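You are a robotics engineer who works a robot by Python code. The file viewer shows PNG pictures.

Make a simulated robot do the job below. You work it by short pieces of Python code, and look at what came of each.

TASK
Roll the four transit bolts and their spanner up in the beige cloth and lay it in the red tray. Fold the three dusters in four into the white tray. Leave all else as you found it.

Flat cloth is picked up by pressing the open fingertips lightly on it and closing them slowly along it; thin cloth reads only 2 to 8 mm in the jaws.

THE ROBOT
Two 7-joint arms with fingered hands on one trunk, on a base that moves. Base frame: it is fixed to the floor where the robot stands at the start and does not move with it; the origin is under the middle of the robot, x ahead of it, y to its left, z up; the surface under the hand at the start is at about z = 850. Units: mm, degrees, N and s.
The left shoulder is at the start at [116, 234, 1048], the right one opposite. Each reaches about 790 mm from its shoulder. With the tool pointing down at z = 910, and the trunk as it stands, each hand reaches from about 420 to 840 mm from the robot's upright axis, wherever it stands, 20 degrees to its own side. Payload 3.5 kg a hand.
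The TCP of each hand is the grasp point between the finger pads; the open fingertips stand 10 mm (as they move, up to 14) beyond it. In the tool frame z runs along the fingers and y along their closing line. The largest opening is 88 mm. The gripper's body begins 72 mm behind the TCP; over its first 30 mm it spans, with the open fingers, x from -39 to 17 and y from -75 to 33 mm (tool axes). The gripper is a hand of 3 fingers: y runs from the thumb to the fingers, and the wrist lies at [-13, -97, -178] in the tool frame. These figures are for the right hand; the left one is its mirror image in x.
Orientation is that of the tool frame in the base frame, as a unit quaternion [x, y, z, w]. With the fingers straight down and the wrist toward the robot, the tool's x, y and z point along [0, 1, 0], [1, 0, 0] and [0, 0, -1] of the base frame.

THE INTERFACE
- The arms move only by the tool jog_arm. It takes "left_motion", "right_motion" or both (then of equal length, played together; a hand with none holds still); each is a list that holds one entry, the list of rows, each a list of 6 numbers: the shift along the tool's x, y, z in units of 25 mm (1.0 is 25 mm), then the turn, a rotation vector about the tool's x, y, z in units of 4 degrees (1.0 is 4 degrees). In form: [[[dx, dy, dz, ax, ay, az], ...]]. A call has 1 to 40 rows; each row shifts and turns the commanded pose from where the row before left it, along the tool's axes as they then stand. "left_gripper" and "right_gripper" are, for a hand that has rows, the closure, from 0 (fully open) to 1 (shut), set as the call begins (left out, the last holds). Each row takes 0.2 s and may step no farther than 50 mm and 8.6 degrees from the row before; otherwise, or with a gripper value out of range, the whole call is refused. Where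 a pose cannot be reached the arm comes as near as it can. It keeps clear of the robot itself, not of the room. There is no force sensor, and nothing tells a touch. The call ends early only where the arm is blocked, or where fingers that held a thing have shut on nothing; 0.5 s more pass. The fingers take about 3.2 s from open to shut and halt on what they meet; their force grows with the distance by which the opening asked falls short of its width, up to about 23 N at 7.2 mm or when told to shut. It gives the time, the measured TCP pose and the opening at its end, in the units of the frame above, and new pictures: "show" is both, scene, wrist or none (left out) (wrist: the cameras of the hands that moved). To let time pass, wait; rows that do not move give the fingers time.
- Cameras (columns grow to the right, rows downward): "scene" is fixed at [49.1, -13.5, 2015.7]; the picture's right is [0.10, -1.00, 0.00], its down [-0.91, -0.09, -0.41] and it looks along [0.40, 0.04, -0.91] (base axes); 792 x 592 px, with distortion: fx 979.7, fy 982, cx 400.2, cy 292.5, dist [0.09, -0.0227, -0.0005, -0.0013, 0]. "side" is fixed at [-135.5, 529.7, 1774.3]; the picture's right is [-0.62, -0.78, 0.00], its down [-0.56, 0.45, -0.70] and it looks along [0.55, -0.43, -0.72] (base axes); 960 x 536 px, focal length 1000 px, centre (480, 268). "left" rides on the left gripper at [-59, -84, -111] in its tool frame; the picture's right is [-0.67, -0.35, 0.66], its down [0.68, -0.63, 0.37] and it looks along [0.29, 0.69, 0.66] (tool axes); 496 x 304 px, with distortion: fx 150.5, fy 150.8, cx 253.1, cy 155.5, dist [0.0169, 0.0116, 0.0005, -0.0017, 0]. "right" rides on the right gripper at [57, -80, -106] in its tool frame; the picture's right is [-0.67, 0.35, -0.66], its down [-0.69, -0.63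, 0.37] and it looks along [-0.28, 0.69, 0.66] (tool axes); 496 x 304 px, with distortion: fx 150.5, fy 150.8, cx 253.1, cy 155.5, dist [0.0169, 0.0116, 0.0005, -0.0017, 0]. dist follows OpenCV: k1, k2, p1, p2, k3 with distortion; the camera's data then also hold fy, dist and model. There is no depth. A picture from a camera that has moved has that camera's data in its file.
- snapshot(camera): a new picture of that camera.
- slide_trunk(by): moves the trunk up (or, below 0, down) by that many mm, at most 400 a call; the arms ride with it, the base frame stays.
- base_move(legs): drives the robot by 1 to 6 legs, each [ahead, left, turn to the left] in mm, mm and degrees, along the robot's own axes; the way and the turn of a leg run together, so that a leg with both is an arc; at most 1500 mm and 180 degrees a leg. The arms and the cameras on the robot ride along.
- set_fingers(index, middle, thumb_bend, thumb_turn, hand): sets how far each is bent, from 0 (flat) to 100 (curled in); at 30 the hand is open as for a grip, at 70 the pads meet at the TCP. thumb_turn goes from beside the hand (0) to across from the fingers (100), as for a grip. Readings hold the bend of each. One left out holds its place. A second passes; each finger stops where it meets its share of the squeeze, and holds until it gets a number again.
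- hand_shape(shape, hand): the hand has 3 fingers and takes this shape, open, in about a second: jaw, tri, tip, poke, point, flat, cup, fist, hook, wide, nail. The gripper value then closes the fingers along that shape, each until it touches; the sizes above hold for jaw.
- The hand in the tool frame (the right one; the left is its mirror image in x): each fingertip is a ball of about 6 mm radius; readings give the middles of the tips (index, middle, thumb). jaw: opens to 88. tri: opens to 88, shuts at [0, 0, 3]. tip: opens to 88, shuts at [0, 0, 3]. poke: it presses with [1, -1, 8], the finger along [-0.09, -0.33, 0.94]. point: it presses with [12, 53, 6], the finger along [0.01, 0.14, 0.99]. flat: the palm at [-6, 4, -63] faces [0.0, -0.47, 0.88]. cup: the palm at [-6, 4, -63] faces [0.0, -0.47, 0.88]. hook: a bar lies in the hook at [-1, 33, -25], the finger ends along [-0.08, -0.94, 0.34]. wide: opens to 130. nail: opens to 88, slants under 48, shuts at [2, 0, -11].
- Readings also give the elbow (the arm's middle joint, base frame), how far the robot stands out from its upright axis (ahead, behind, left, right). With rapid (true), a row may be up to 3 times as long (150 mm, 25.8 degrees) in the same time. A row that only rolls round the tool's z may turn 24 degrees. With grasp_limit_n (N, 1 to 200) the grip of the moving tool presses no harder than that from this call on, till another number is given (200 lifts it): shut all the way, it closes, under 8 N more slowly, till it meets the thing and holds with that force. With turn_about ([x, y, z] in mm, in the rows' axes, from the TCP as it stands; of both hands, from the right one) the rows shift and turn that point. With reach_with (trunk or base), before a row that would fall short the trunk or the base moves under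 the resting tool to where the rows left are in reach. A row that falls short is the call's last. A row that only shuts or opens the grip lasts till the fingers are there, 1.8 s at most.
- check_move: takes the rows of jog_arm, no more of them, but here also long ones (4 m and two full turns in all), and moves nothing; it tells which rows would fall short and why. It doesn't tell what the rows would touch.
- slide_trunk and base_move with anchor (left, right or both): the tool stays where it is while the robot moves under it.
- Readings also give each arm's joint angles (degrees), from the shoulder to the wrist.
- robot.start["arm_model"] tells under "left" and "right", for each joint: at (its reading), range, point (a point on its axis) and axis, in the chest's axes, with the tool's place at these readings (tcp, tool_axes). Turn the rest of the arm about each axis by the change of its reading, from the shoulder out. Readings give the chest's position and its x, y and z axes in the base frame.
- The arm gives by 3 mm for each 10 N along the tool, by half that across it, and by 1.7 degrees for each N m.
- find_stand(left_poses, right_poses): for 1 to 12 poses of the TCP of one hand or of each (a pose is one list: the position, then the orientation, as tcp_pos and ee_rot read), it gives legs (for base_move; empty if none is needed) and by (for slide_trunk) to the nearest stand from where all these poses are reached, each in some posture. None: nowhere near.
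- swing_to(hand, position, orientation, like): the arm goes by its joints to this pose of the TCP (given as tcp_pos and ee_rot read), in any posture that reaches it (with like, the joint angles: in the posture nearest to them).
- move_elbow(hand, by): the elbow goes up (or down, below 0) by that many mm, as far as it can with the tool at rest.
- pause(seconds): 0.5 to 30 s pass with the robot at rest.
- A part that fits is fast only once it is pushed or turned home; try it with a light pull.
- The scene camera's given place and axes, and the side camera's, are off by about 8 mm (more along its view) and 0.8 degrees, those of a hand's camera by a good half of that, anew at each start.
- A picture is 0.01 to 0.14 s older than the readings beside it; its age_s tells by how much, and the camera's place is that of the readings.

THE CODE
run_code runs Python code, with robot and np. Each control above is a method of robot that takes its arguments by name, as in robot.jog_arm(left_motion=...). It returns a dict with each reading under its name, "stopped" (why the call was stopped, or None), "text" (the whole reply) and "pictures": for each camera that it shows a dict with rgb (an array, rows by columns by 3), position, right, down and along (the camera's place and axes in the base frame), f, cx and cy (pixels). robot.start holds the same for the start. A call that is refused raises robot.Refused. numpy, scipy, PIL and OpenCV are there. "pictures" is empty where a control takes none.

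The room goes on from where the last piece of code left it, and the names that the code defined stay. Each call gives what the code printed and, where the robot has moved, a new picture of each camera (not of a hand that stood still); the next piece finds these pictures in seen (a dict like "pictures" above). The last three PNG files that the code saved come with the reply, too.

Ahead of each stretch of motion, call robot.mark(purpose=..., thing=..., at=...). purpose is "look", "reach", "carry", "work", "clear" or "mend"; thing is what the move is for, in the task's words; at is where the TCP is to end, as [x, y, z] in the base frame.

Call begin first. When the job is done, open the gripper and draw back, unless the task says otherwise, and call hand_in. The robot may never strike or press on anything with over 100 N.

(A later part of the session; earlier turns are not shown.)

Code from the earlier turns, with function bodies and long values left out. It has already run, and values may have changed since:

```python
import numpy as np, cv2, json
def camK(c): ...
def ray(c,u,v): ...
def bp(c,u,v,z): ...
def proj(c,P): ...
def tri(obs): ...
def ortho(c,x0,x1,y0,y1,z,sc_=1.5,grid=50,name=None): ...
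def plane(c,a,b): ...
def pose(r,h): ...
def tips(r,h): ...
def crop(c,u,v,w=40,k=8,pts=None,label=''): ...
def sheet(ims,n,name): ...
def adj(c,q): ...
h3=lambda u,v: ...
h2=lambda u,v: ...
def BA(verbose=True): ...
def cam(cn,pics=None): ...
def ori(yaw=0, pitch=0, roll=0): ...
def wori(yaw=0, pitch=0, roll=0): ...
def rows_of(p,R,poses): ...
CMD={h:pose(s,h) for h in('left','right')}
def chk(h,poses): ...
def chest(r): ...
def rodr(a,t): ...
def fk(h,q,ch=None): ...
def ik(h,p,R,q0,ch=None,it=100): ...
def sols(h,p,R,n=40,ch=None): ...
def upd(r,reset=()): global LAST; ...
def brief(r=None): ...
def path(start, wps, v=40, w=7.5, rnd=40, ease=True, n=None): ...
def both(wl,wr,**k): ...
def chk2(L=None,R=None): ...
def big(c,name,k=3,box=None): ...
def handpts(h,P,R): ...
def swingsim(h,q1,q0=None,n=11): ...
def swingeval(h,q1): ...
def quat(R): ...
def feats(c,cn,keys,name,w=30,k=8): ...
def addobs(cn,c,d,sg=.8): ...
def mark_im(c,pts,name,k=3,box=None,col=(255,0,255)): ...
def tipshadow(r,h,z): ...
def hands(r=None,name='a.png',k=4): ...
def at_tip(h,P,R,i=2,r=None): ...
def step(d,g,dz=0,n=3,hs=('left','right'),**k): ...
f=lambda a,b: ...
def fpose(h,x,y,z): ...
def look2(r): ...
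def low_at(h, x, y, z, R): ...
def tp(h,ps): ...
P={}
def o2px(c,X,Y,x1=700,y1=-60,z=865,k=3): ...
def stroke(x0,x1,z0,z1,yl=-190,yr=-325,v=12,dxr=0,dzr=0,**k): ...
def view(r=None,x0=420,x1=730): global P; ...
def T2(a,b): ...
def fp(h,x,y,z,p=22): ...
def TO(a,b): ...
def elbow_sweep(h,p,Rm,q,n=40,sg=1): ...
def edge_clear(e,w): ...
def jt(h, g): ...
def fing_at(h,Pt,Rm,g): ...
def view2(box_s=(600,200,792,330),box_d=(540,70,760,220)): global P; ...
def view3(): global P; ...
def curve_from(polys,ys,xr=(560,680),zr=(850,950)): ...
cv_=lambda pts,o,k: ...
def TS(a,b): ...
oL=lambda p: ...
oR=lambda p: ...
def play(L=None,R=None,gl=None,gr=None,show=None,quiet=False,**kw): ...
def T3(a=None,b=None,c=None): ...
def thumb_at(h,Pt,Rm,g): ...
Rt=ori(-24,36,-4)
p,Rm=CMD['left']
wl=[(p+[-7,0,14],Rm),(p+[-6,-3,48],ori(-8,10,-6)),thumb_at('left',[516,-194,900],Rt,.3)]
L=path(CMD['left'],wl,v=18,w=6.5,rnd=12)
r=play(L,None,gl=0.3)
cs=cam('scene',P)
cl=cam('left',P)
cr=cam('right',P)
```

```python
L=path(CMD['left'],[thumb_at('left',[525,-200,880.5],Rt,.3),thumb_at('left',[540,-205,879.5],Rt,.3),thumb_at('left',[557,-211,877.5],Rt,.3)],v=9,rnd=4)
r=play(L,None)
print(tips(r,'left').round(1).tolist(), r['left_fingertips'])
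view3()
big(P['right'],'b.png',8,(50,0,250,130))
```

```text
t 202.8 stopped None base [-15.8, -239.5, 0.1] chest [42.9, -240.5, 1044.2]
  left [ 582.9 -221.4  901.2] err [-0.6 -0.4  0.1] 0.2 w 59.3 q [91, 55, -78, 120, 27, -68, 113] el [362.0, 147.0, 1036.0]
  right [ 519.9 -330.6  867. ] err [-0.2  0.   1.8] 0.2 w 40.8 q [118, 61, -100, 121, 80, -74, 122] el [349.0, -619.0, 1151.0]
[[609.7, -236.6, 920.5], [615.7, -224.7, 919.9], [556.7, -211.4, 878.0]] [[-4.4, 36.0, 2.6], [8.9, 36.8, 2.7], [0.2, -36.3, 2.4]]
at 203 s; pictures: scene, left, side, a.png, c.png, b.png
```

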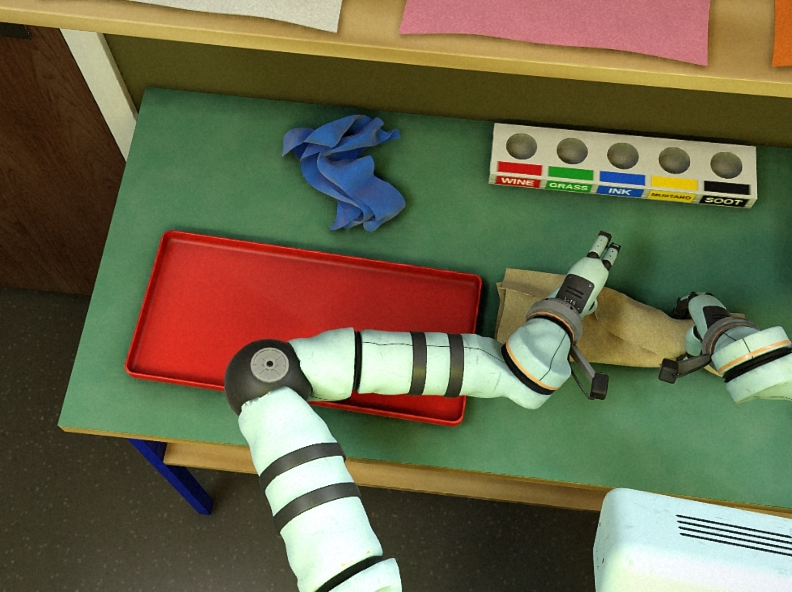

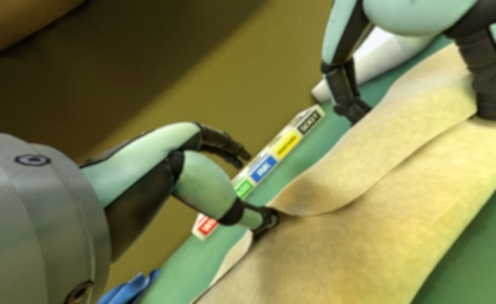

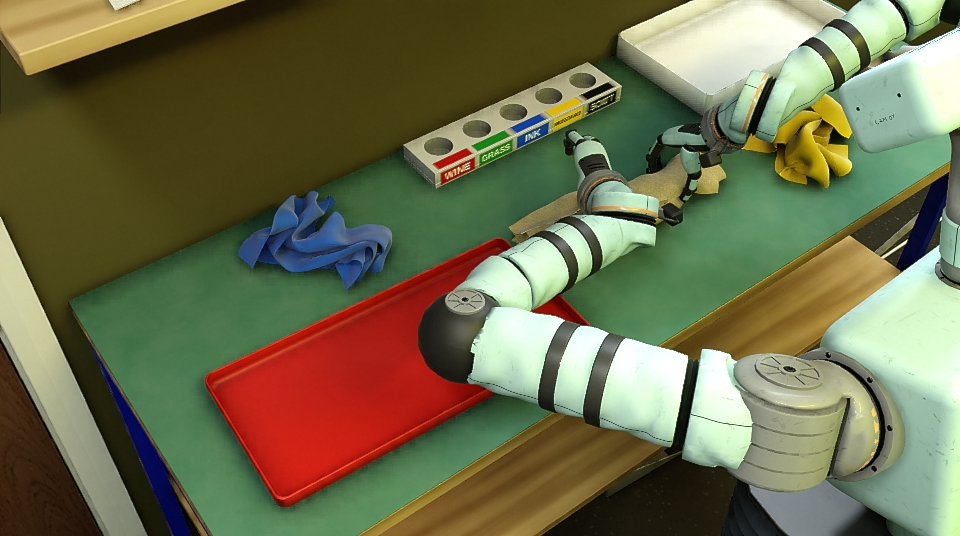

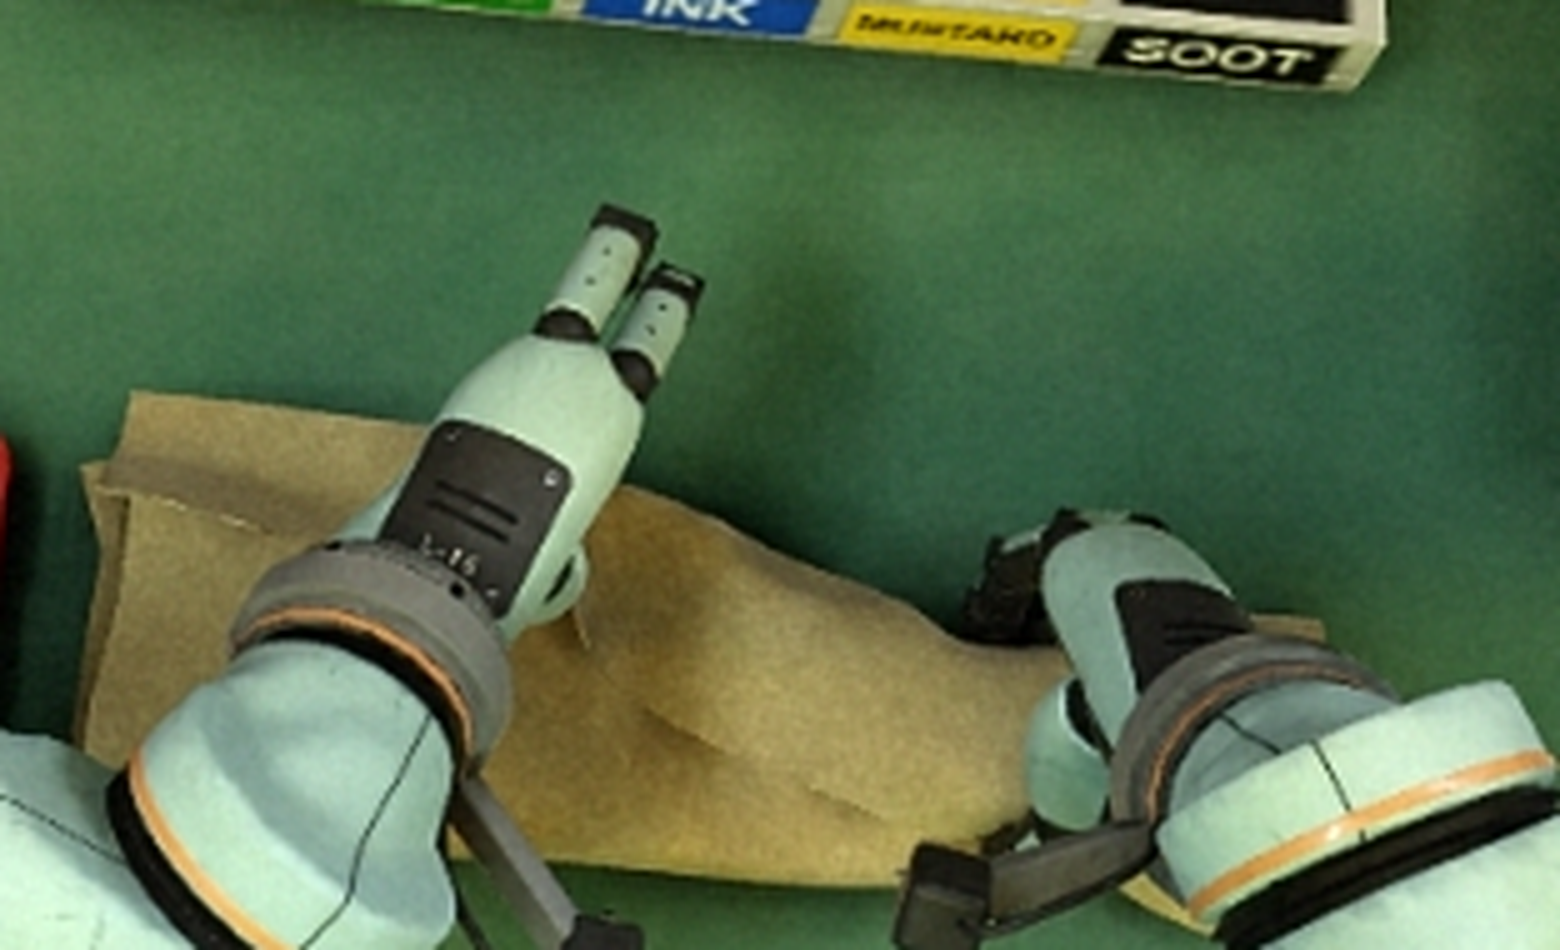

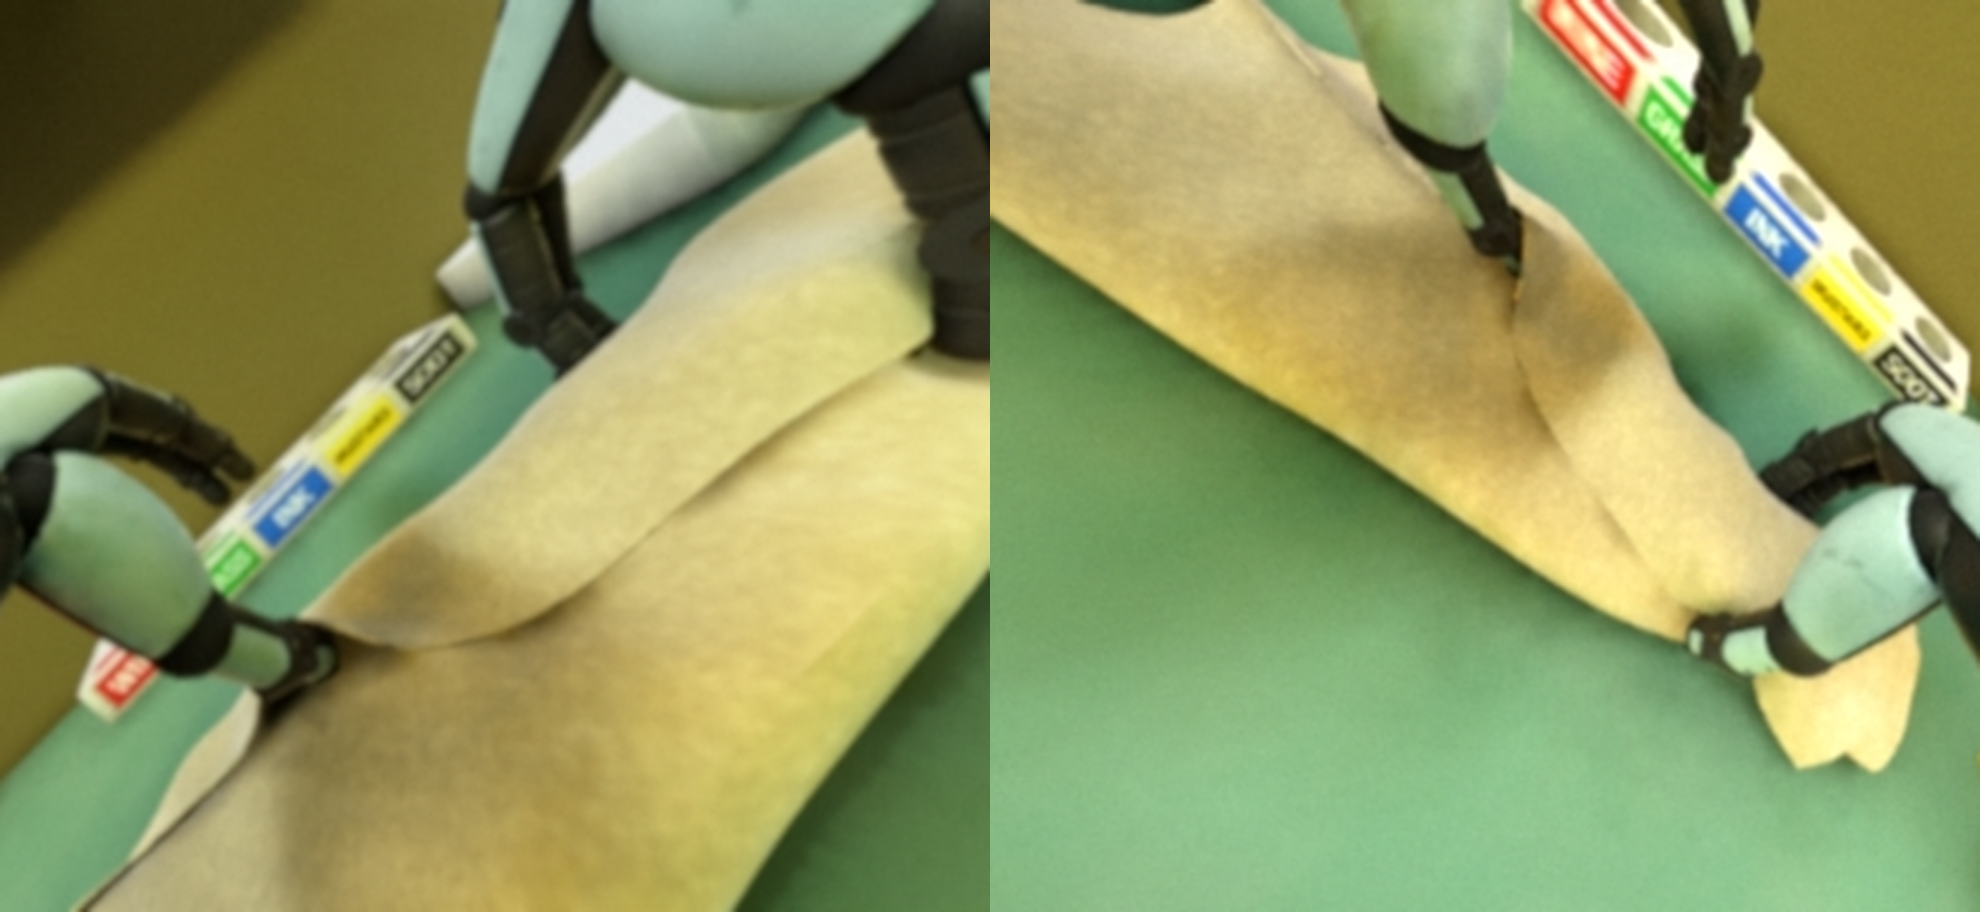

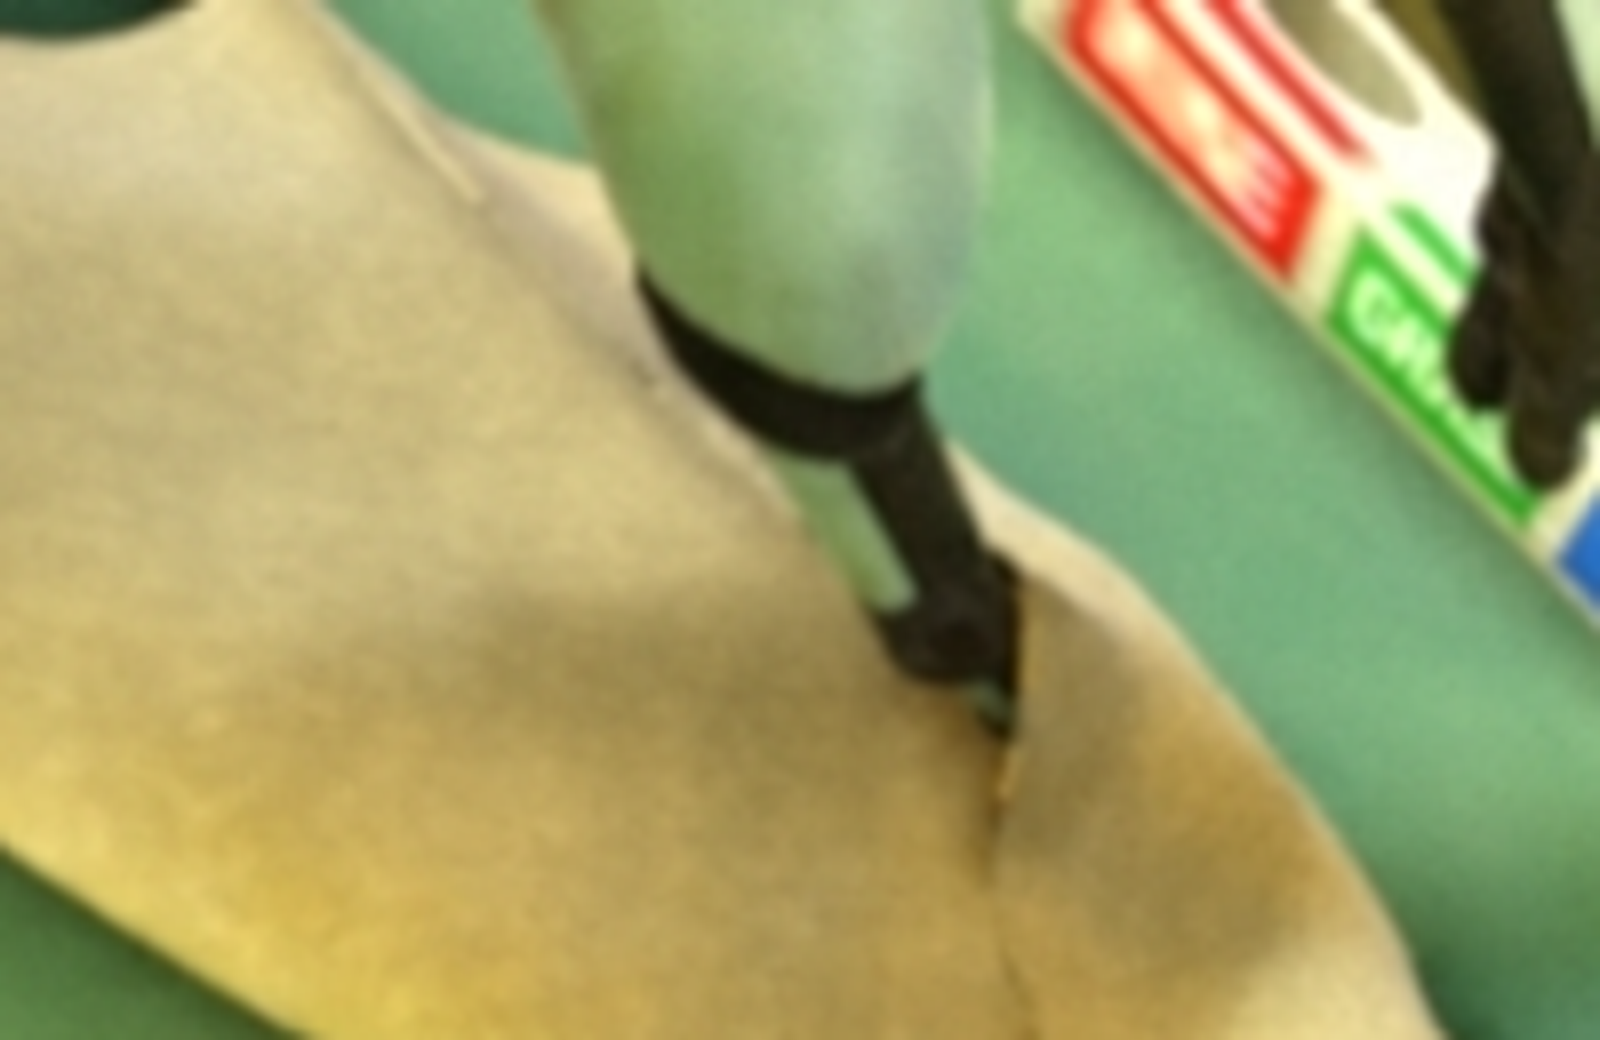

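```python
N=12; L=[]
A=np.array([557,-211,877.5]); B=np.array([569,-186,886.])
for i in range(N):
    u=min(1,(i+1)/6); g=min(1,.3+.0625*(i+1))
    L.append(thumb_at('left',A+(B-A)*u,Rt,g))
r=play(L,None,gl=1.0)
print(tips(r,'left').round(1).tolist())
view3()
big(P['right'],'b.png',8,(50,0,250,130))
```

```text
t 205.6 stopped None base [-15.8, -239.5, 0.1] chest [43.5, -240.3, 1042.8]
  left [ 571.8 -187.   891.6] err [-0.4  0.   0.1] 0.2 w 0.0 q [89, 62, -79, 124, 23, -66, 114] el [342.0, 178.0, 1036.0]
  right [ 520.  -330.5  866.9] err [-0.1  0.1  1.7] 0.2 w 40.8 q [118, 61, -100, 121, 81, -74, 122] el [350.0, -619.0, 1150.0]
[[572.8, -193.1, 891.2], [579.1, -179.9, 888.3], [566.4, -186.1, 882.7]]
at 206 s; pictures: scene, left, side, a.png, c.png, b.png
```

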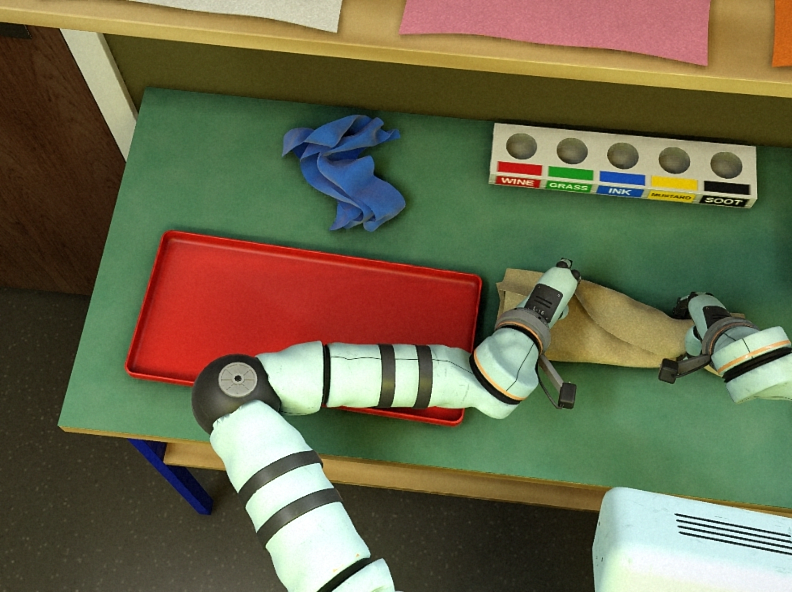

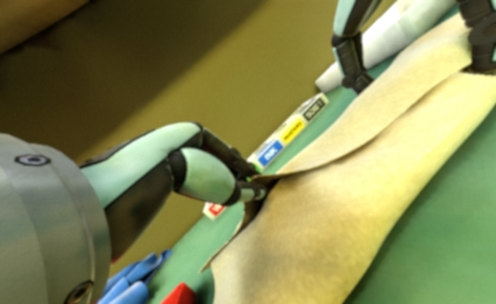

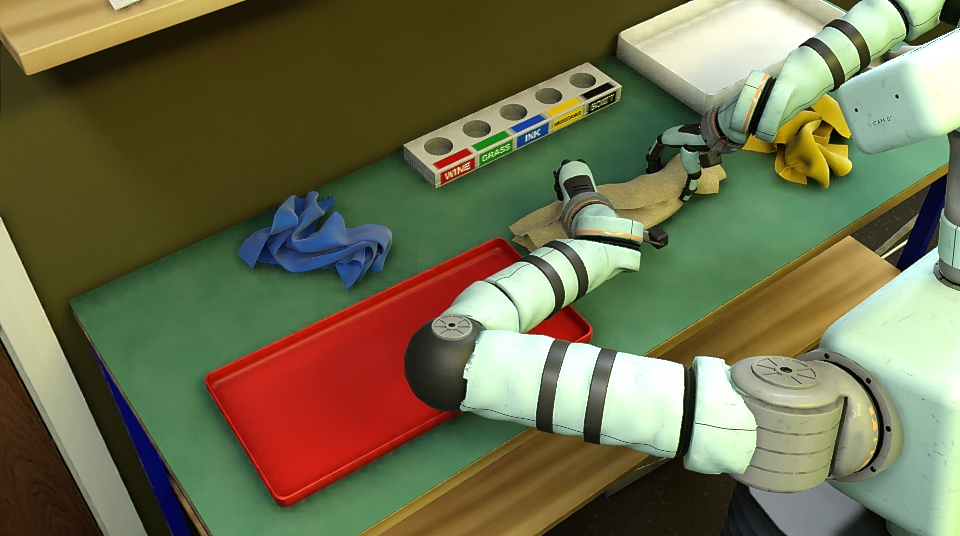

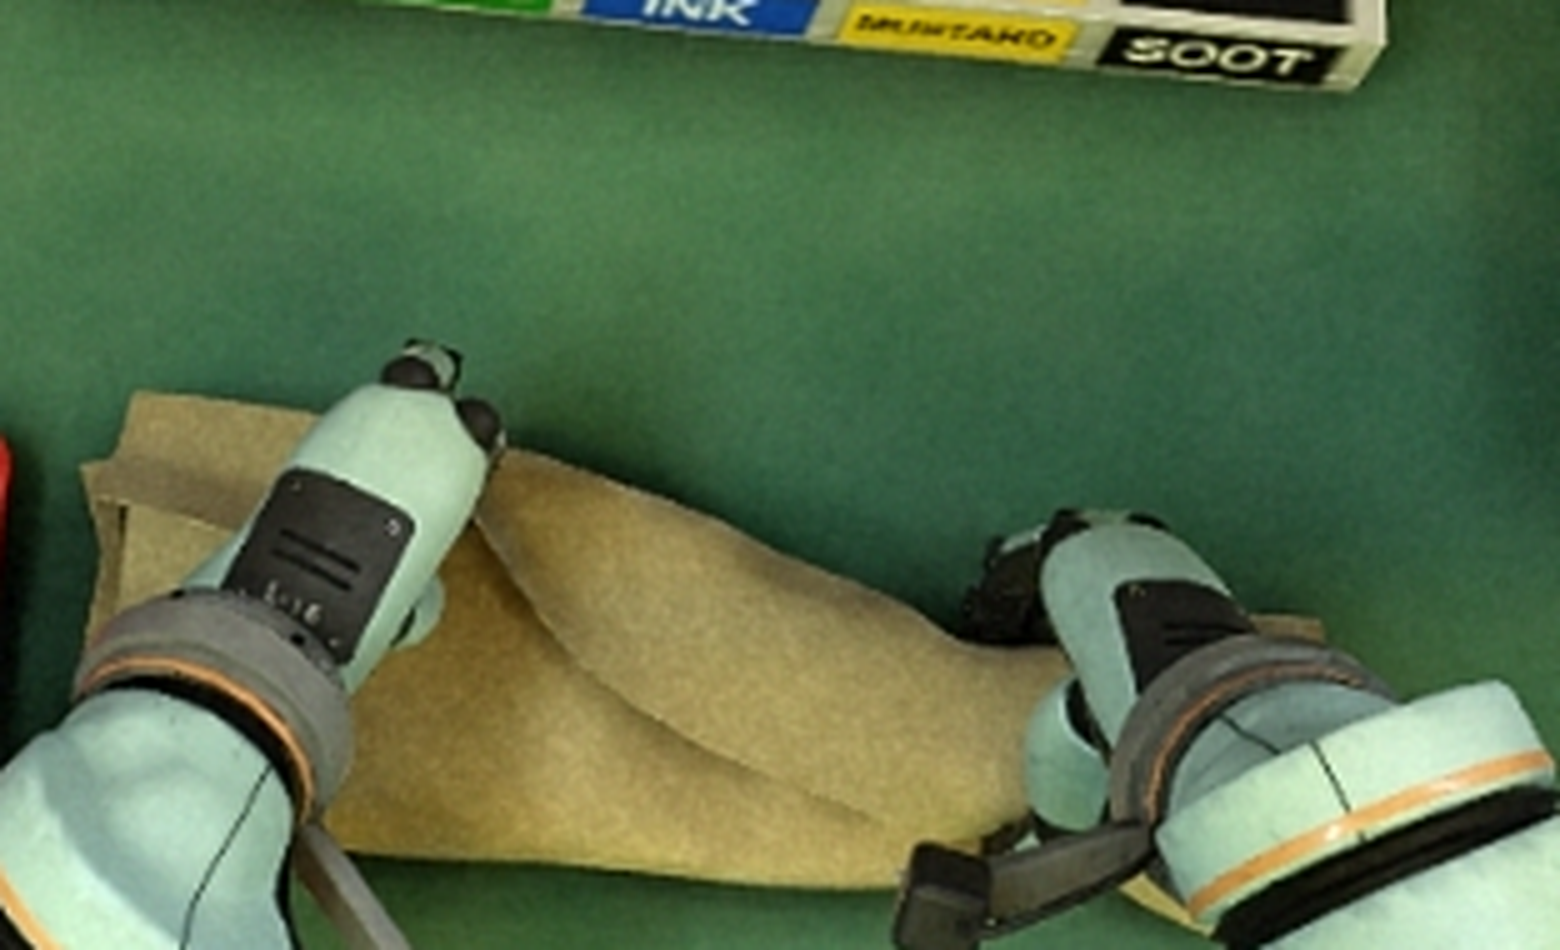

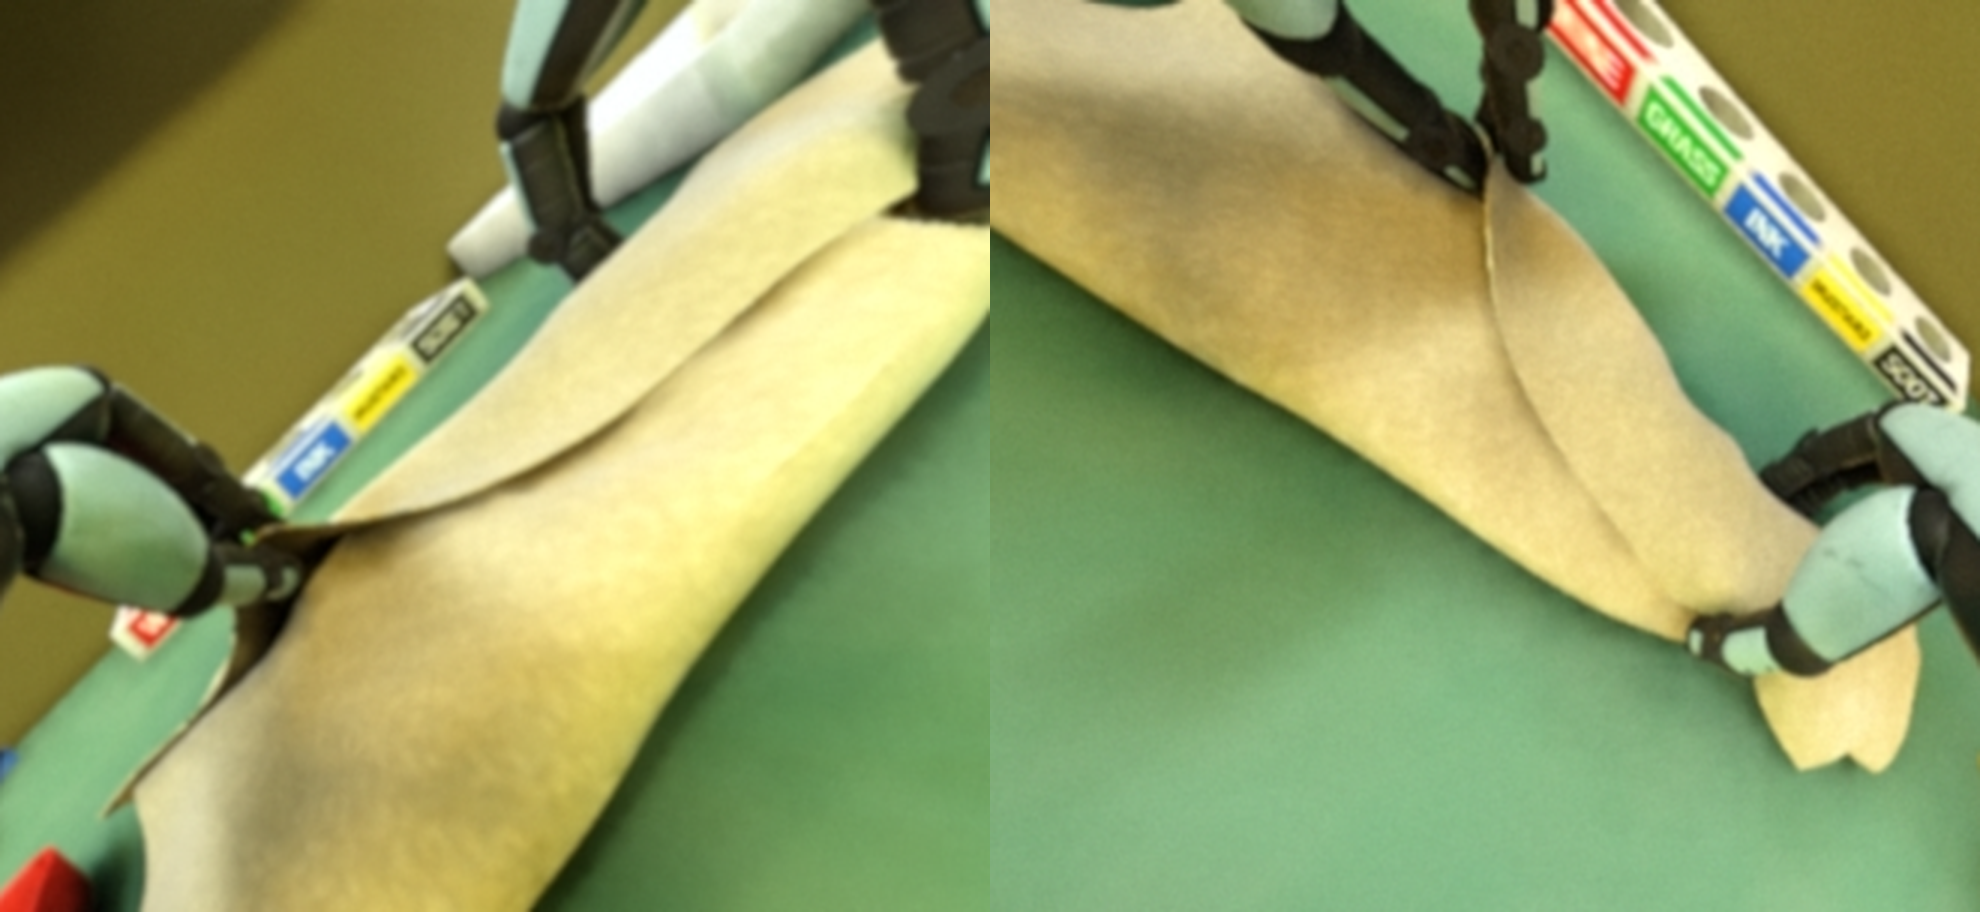

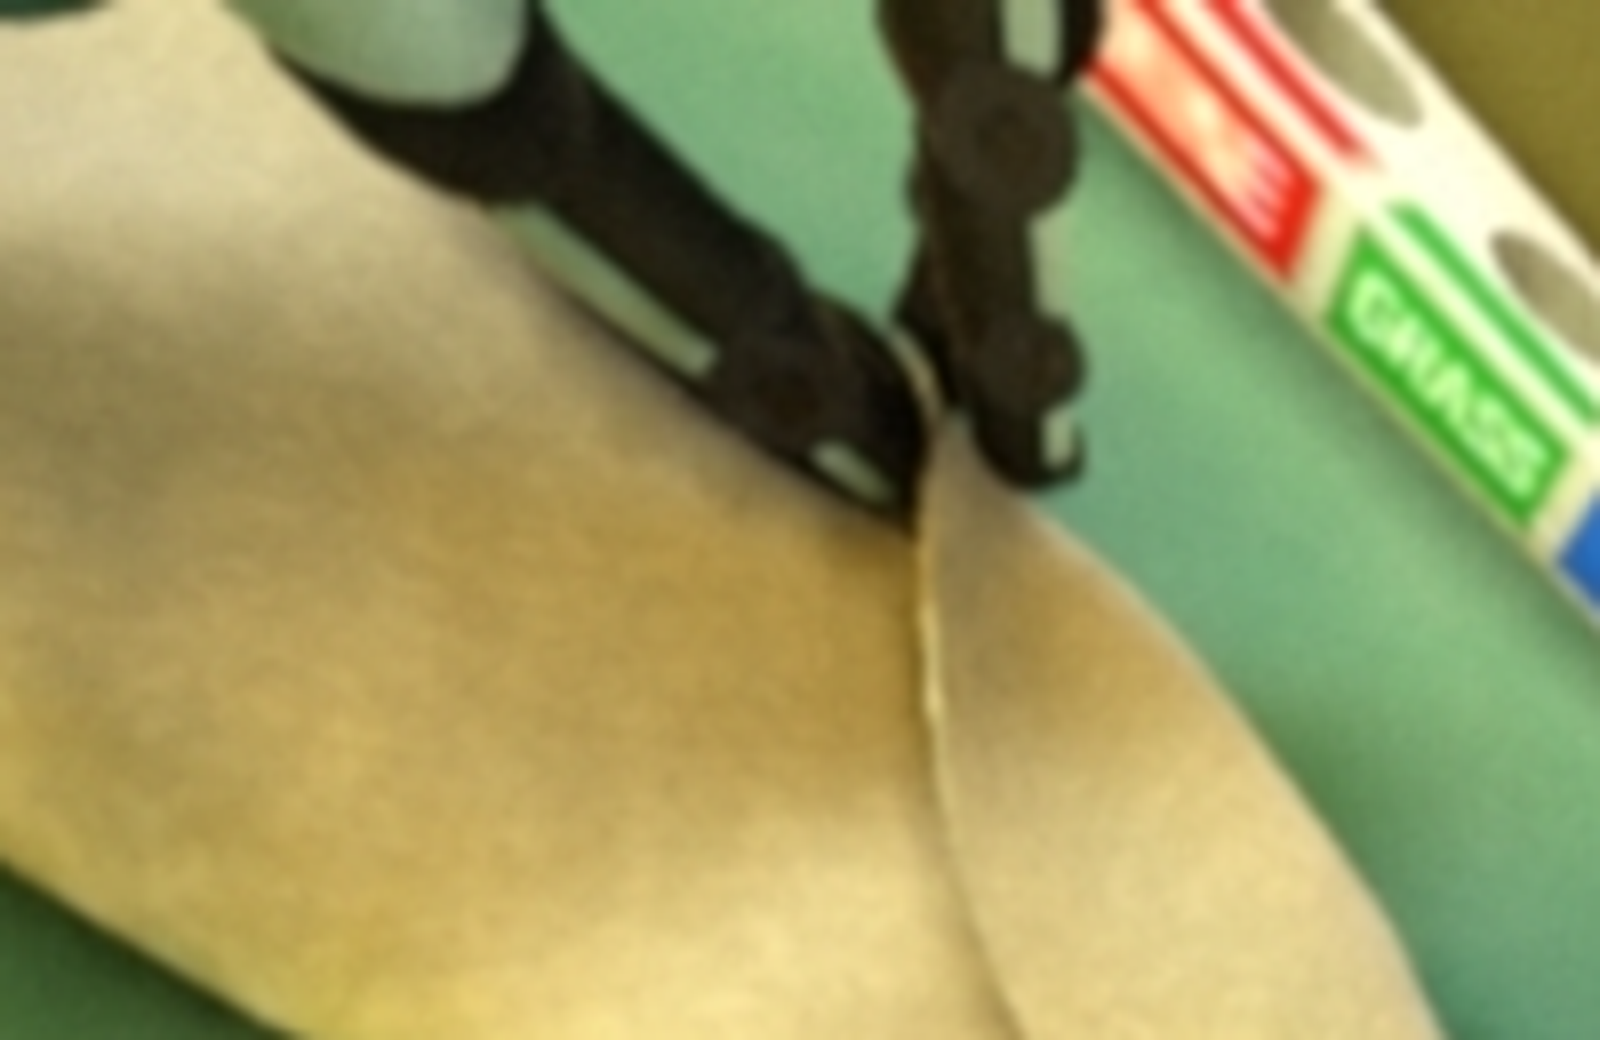

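```python
robot.mark(purpose='work',thing='beige cloth (draw the flap snug over the roll)',at=[484,-178,890])
L=path(CMD['left'],[(np.array([558,-184,908.]),ori(-22,34,-3)),(np.array([522,-181,906.]),ori(-19,30,-2)),(np.array([484,-178,890.]),ori(-15,25,0))],v=13,rnd=12)
print(chk2(L,None),len(L))
r=play(L,None)
print(tips(r,'left').round(1).tolist())
view3()
```

```text
every row is in reach 9
t 207.8 stopped None base [-15.8, -239.5, 0.1] chest [43.3, -240.5, 1043.2]
  left [ 483.1 -178.1  890. ] err [-0.9 -0.1  0. ] 0.3 w 0.0 q [94, 59, -79, 140, 53, -101, 126] el [356.0, 159.0, 1053.0]
  right [ 519.9 -330.5  866.9] err [-0.2  0.1  1.7] 0.2 w 40.8 q [118, 61, -100, 121, 81, -74, 122] el [350.0, -619.0, 1150.0]
[[484.4, -185.0, 888.4], [485.9, -168.6, 885.1], [476.3, -176.5, 883.4]]
at 208 s; pictures: scene, left, side, a.png, b.png, c.png
```

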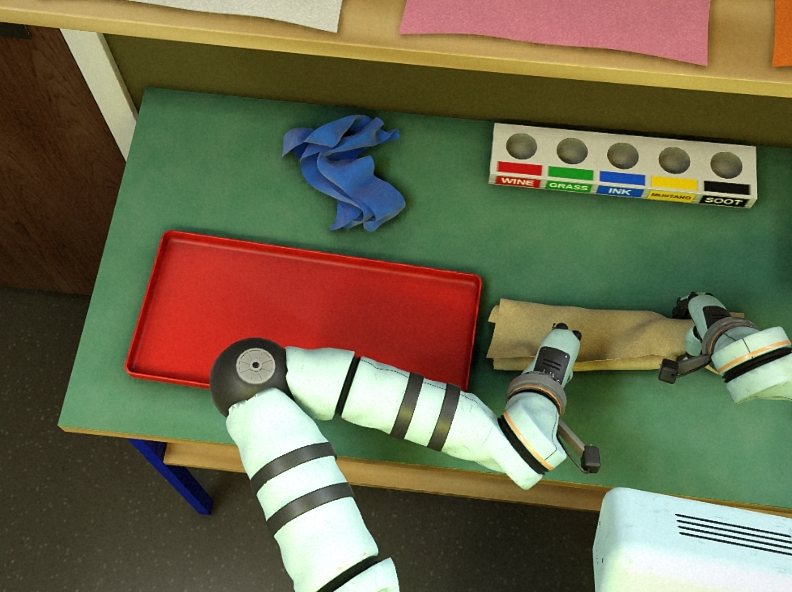

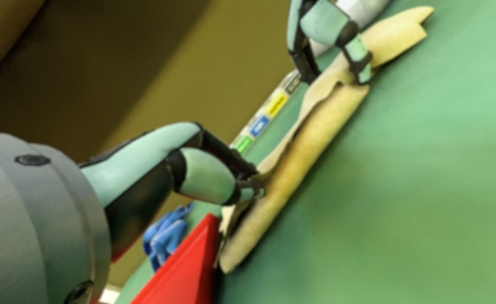

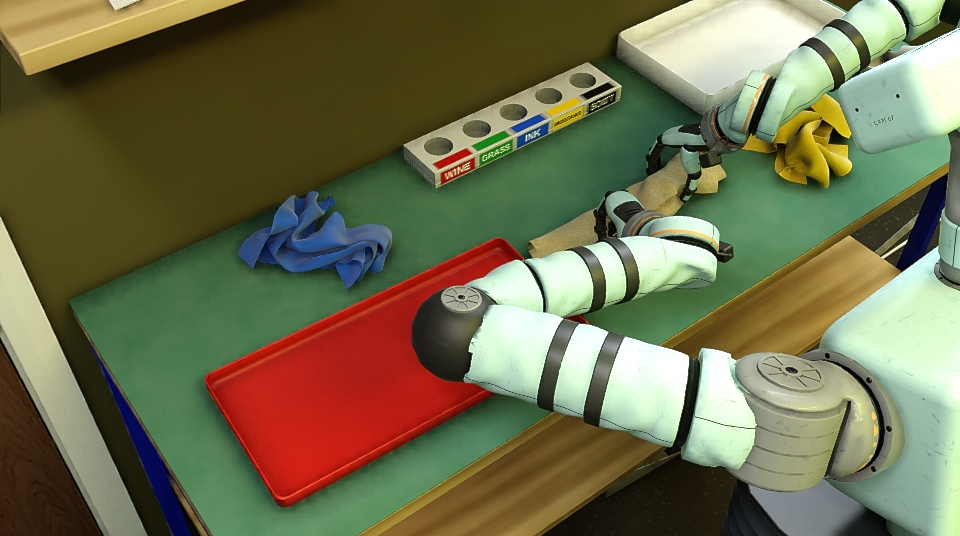

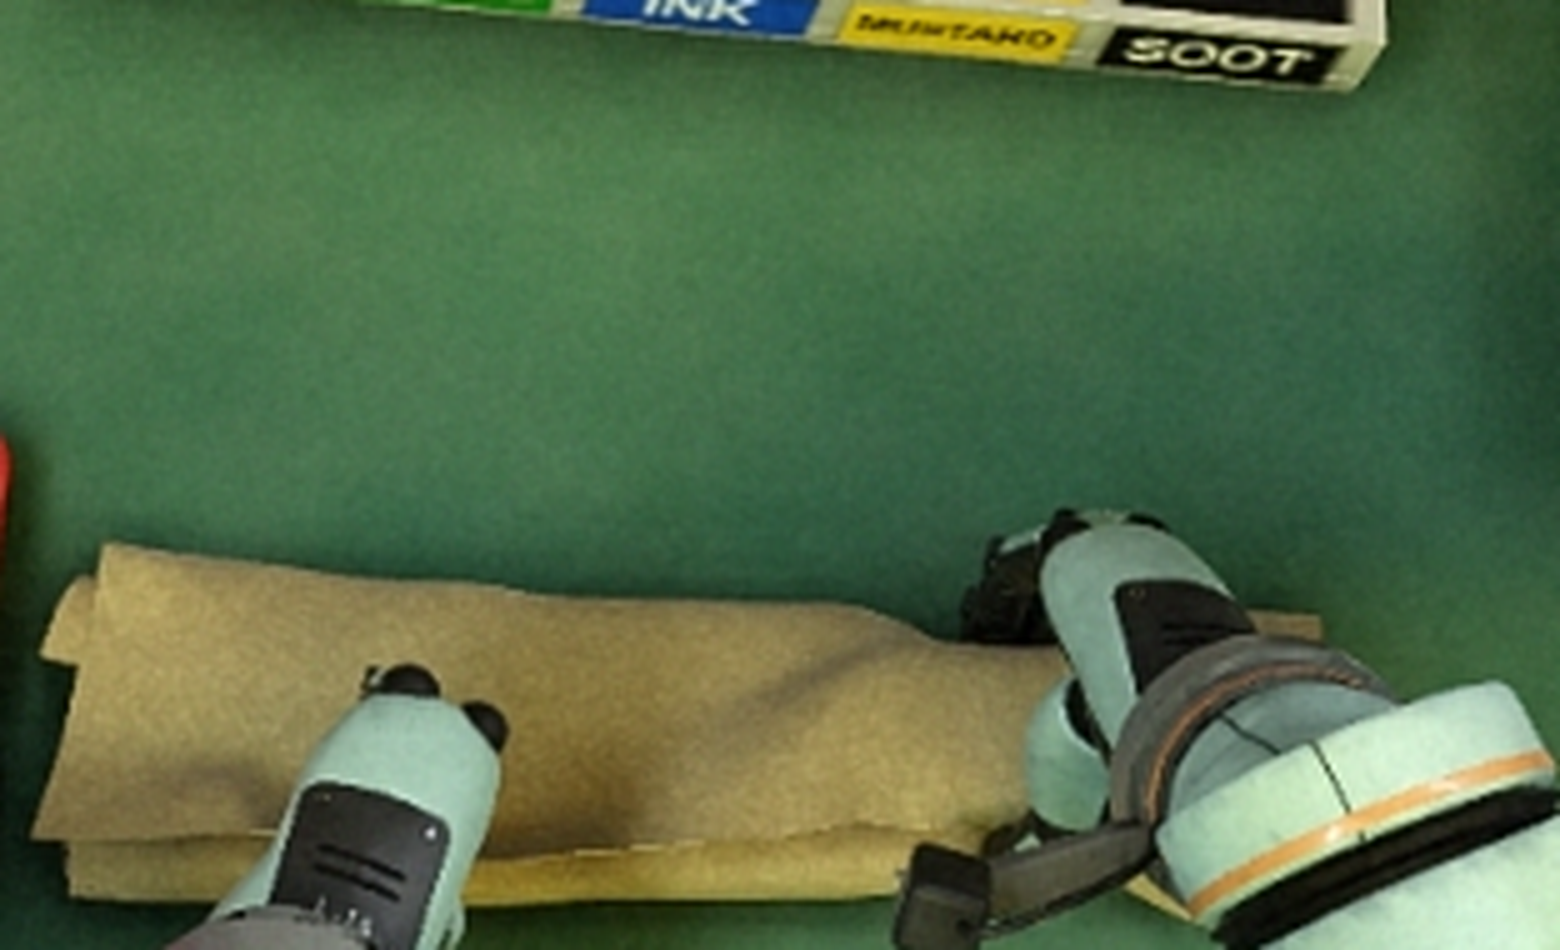

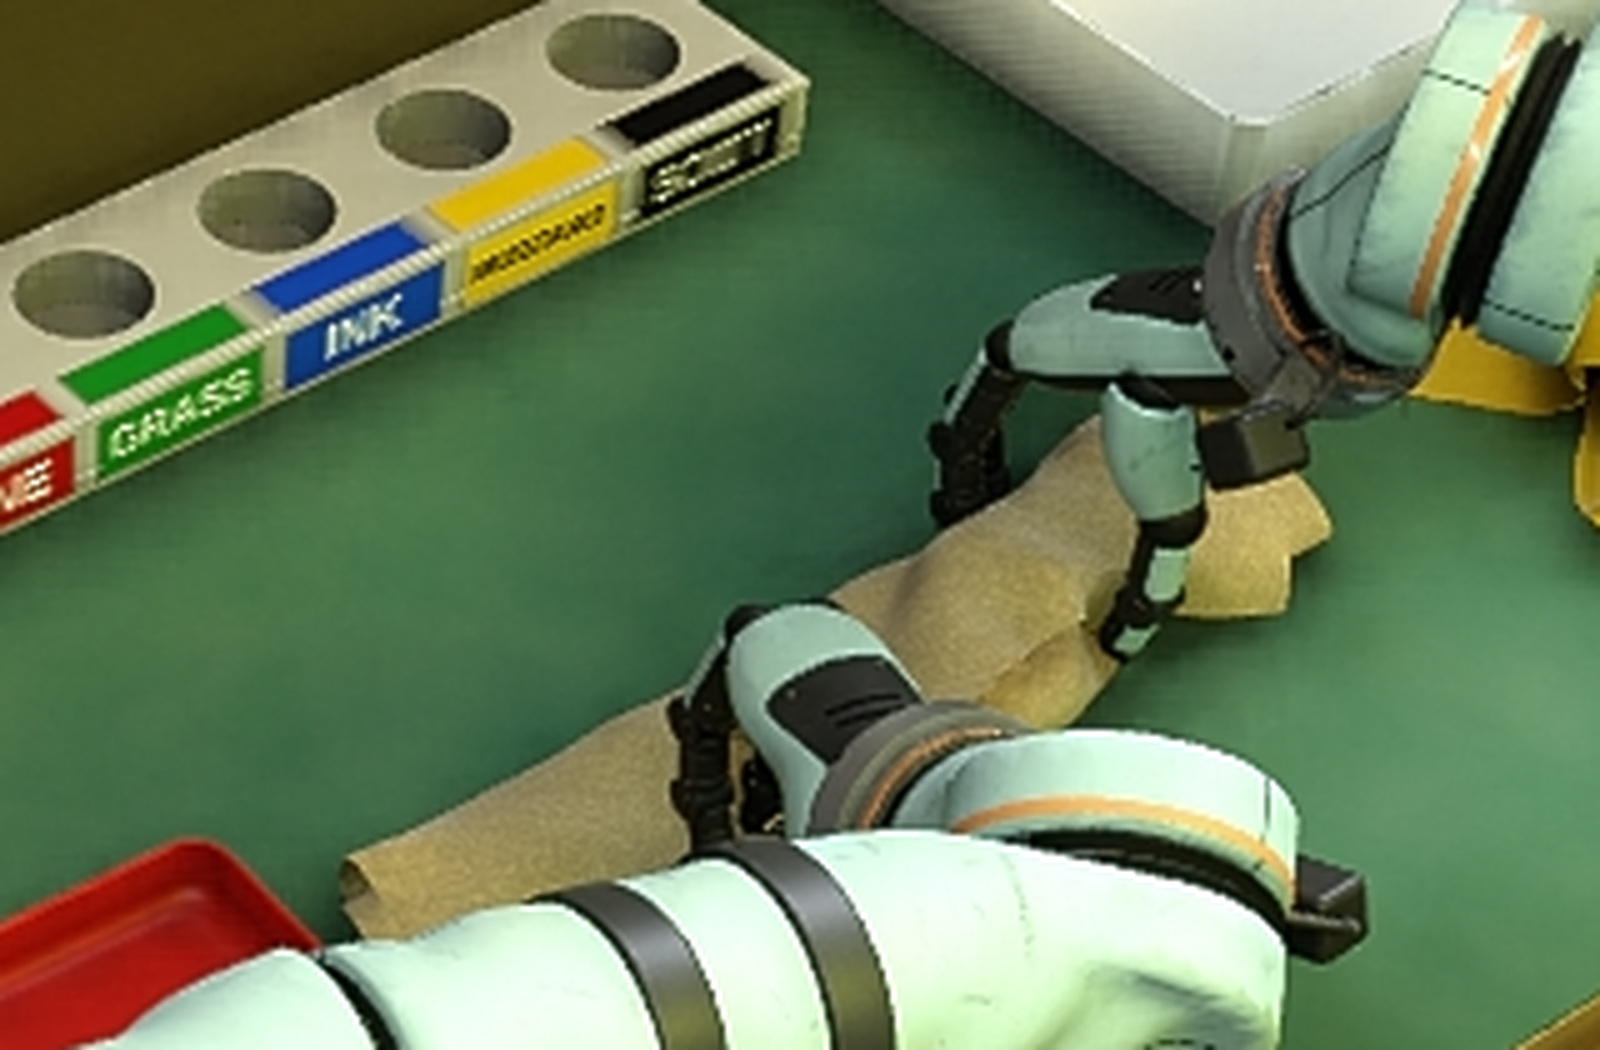

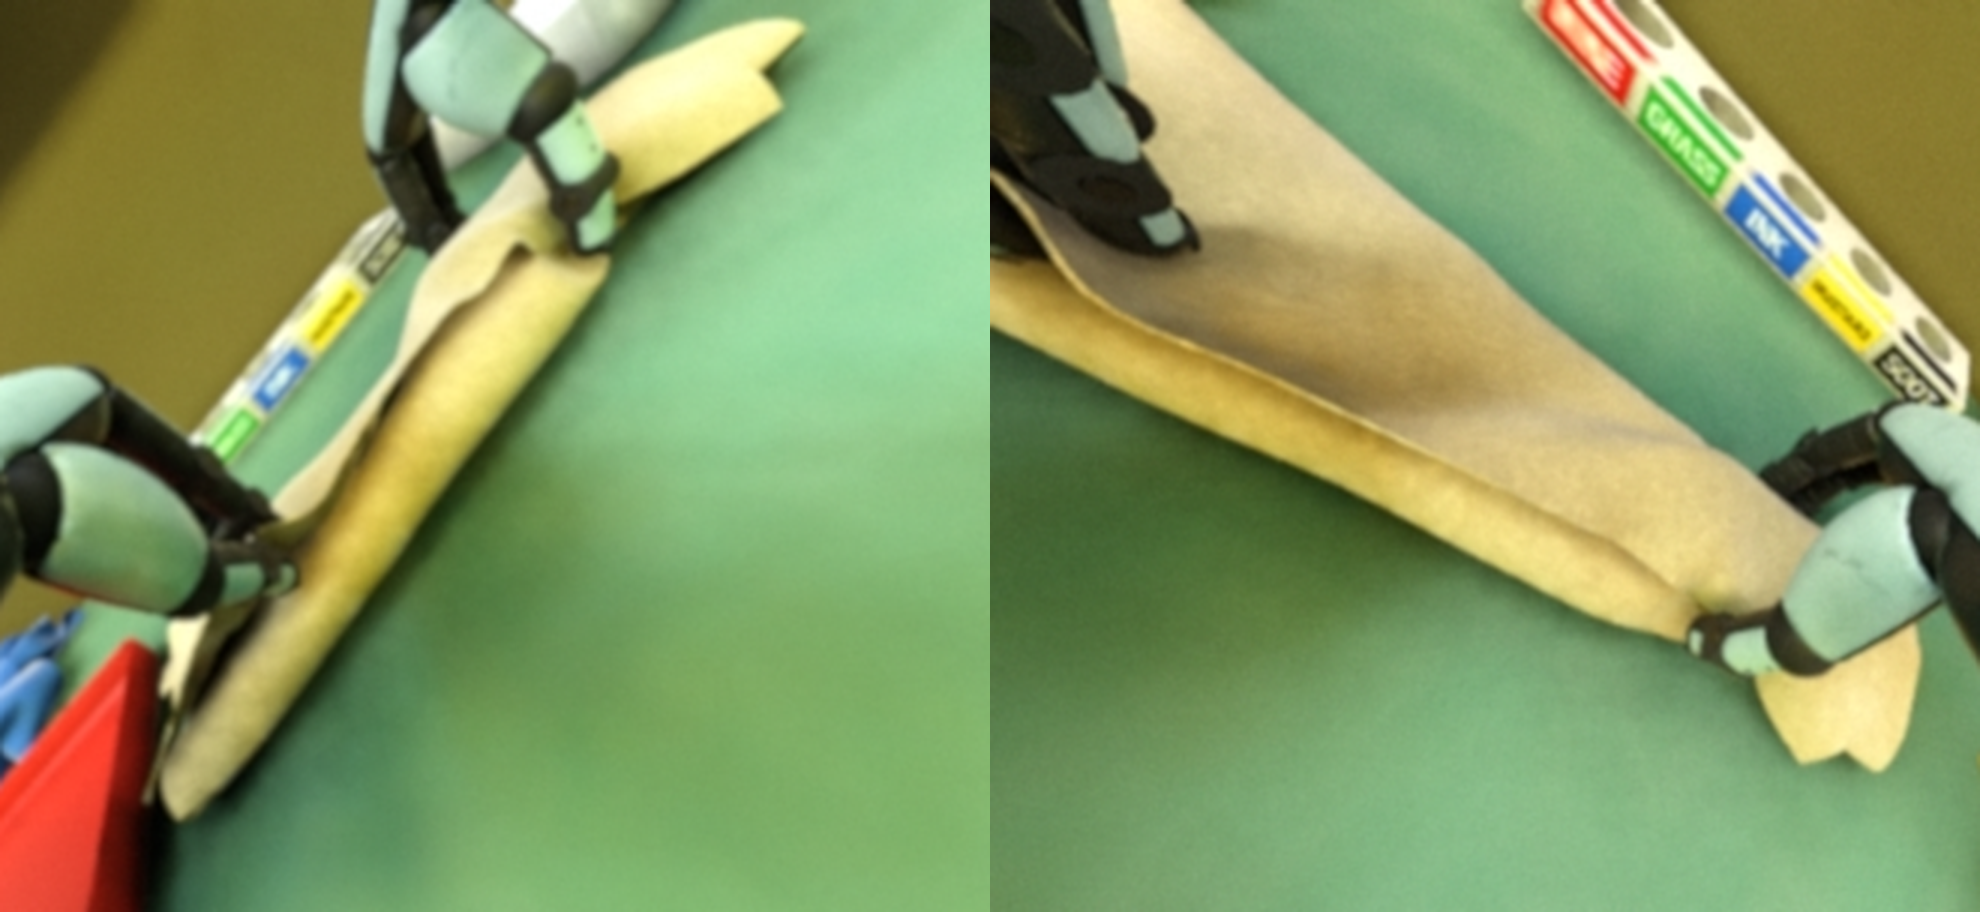

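```python
Ra=ori(-15,17,0)
L=path(CMD['left'],[(np.array([468,-176,882.]),Ra)],v=8,w=4)
print(chk2(L+[(np.array([455,-173,886.]),ori(-15,12,0))],None))
r=play(L,None,quiet=True)
robot.mark(purpose='reach',thing='beige roll',at=[508,-160,866])
r=play([(np.array([467,-176,883.]),Ra),(np.array([464,-175,884.]),ori(-15,15,0)),(np.array([458,-174,890.]),ori(-15,12,0))],None,gl=0.72,quiet=True)
wl=[(np.array([470,-170,918.]),ori(-12,4,-2)),fing_at('left',[572,-160,905],oL(-12),0)]
L=path(CMD['left'],wl,v=14,w=4,rnd=15,n=10)
print(chk2(L,None))
r=play(L,None,gl=0)
print(tips(r,'left').round(1).tolist())
view3()
ortho(cam('left',P),430,600,-340,-60,868,sc_=4,grid=20,name='b.png')
```

```text
every row is in reach
every row is in reach
t 212.4 stopped None base [-15.8, -239.5, 0.1] chest [43.6, -240.4, 1043.0]
  left [ 523.  -158.5  919.4] err [-0.9 -0.5  0.3] 0.3 w 86.3 q [106, 60, -73, 111, 106, -91, 102] el [357.0, 146.0, 1109.0]
  right [ 520.2 -330.3  866.8] err [0.1 0.3 1.6] 0.2 w 40.6 q [118, 61, -100, 121, 81, -74, 122] el [350.0, -618.0, 1150.0]
[[566.9, -167.1, 908.1], [571.1, -153.2, 905.3], [474.1, -154.9, 929.1]]
at 212 s; pictures: scene, left, side, a.png, c.png, b.png
```

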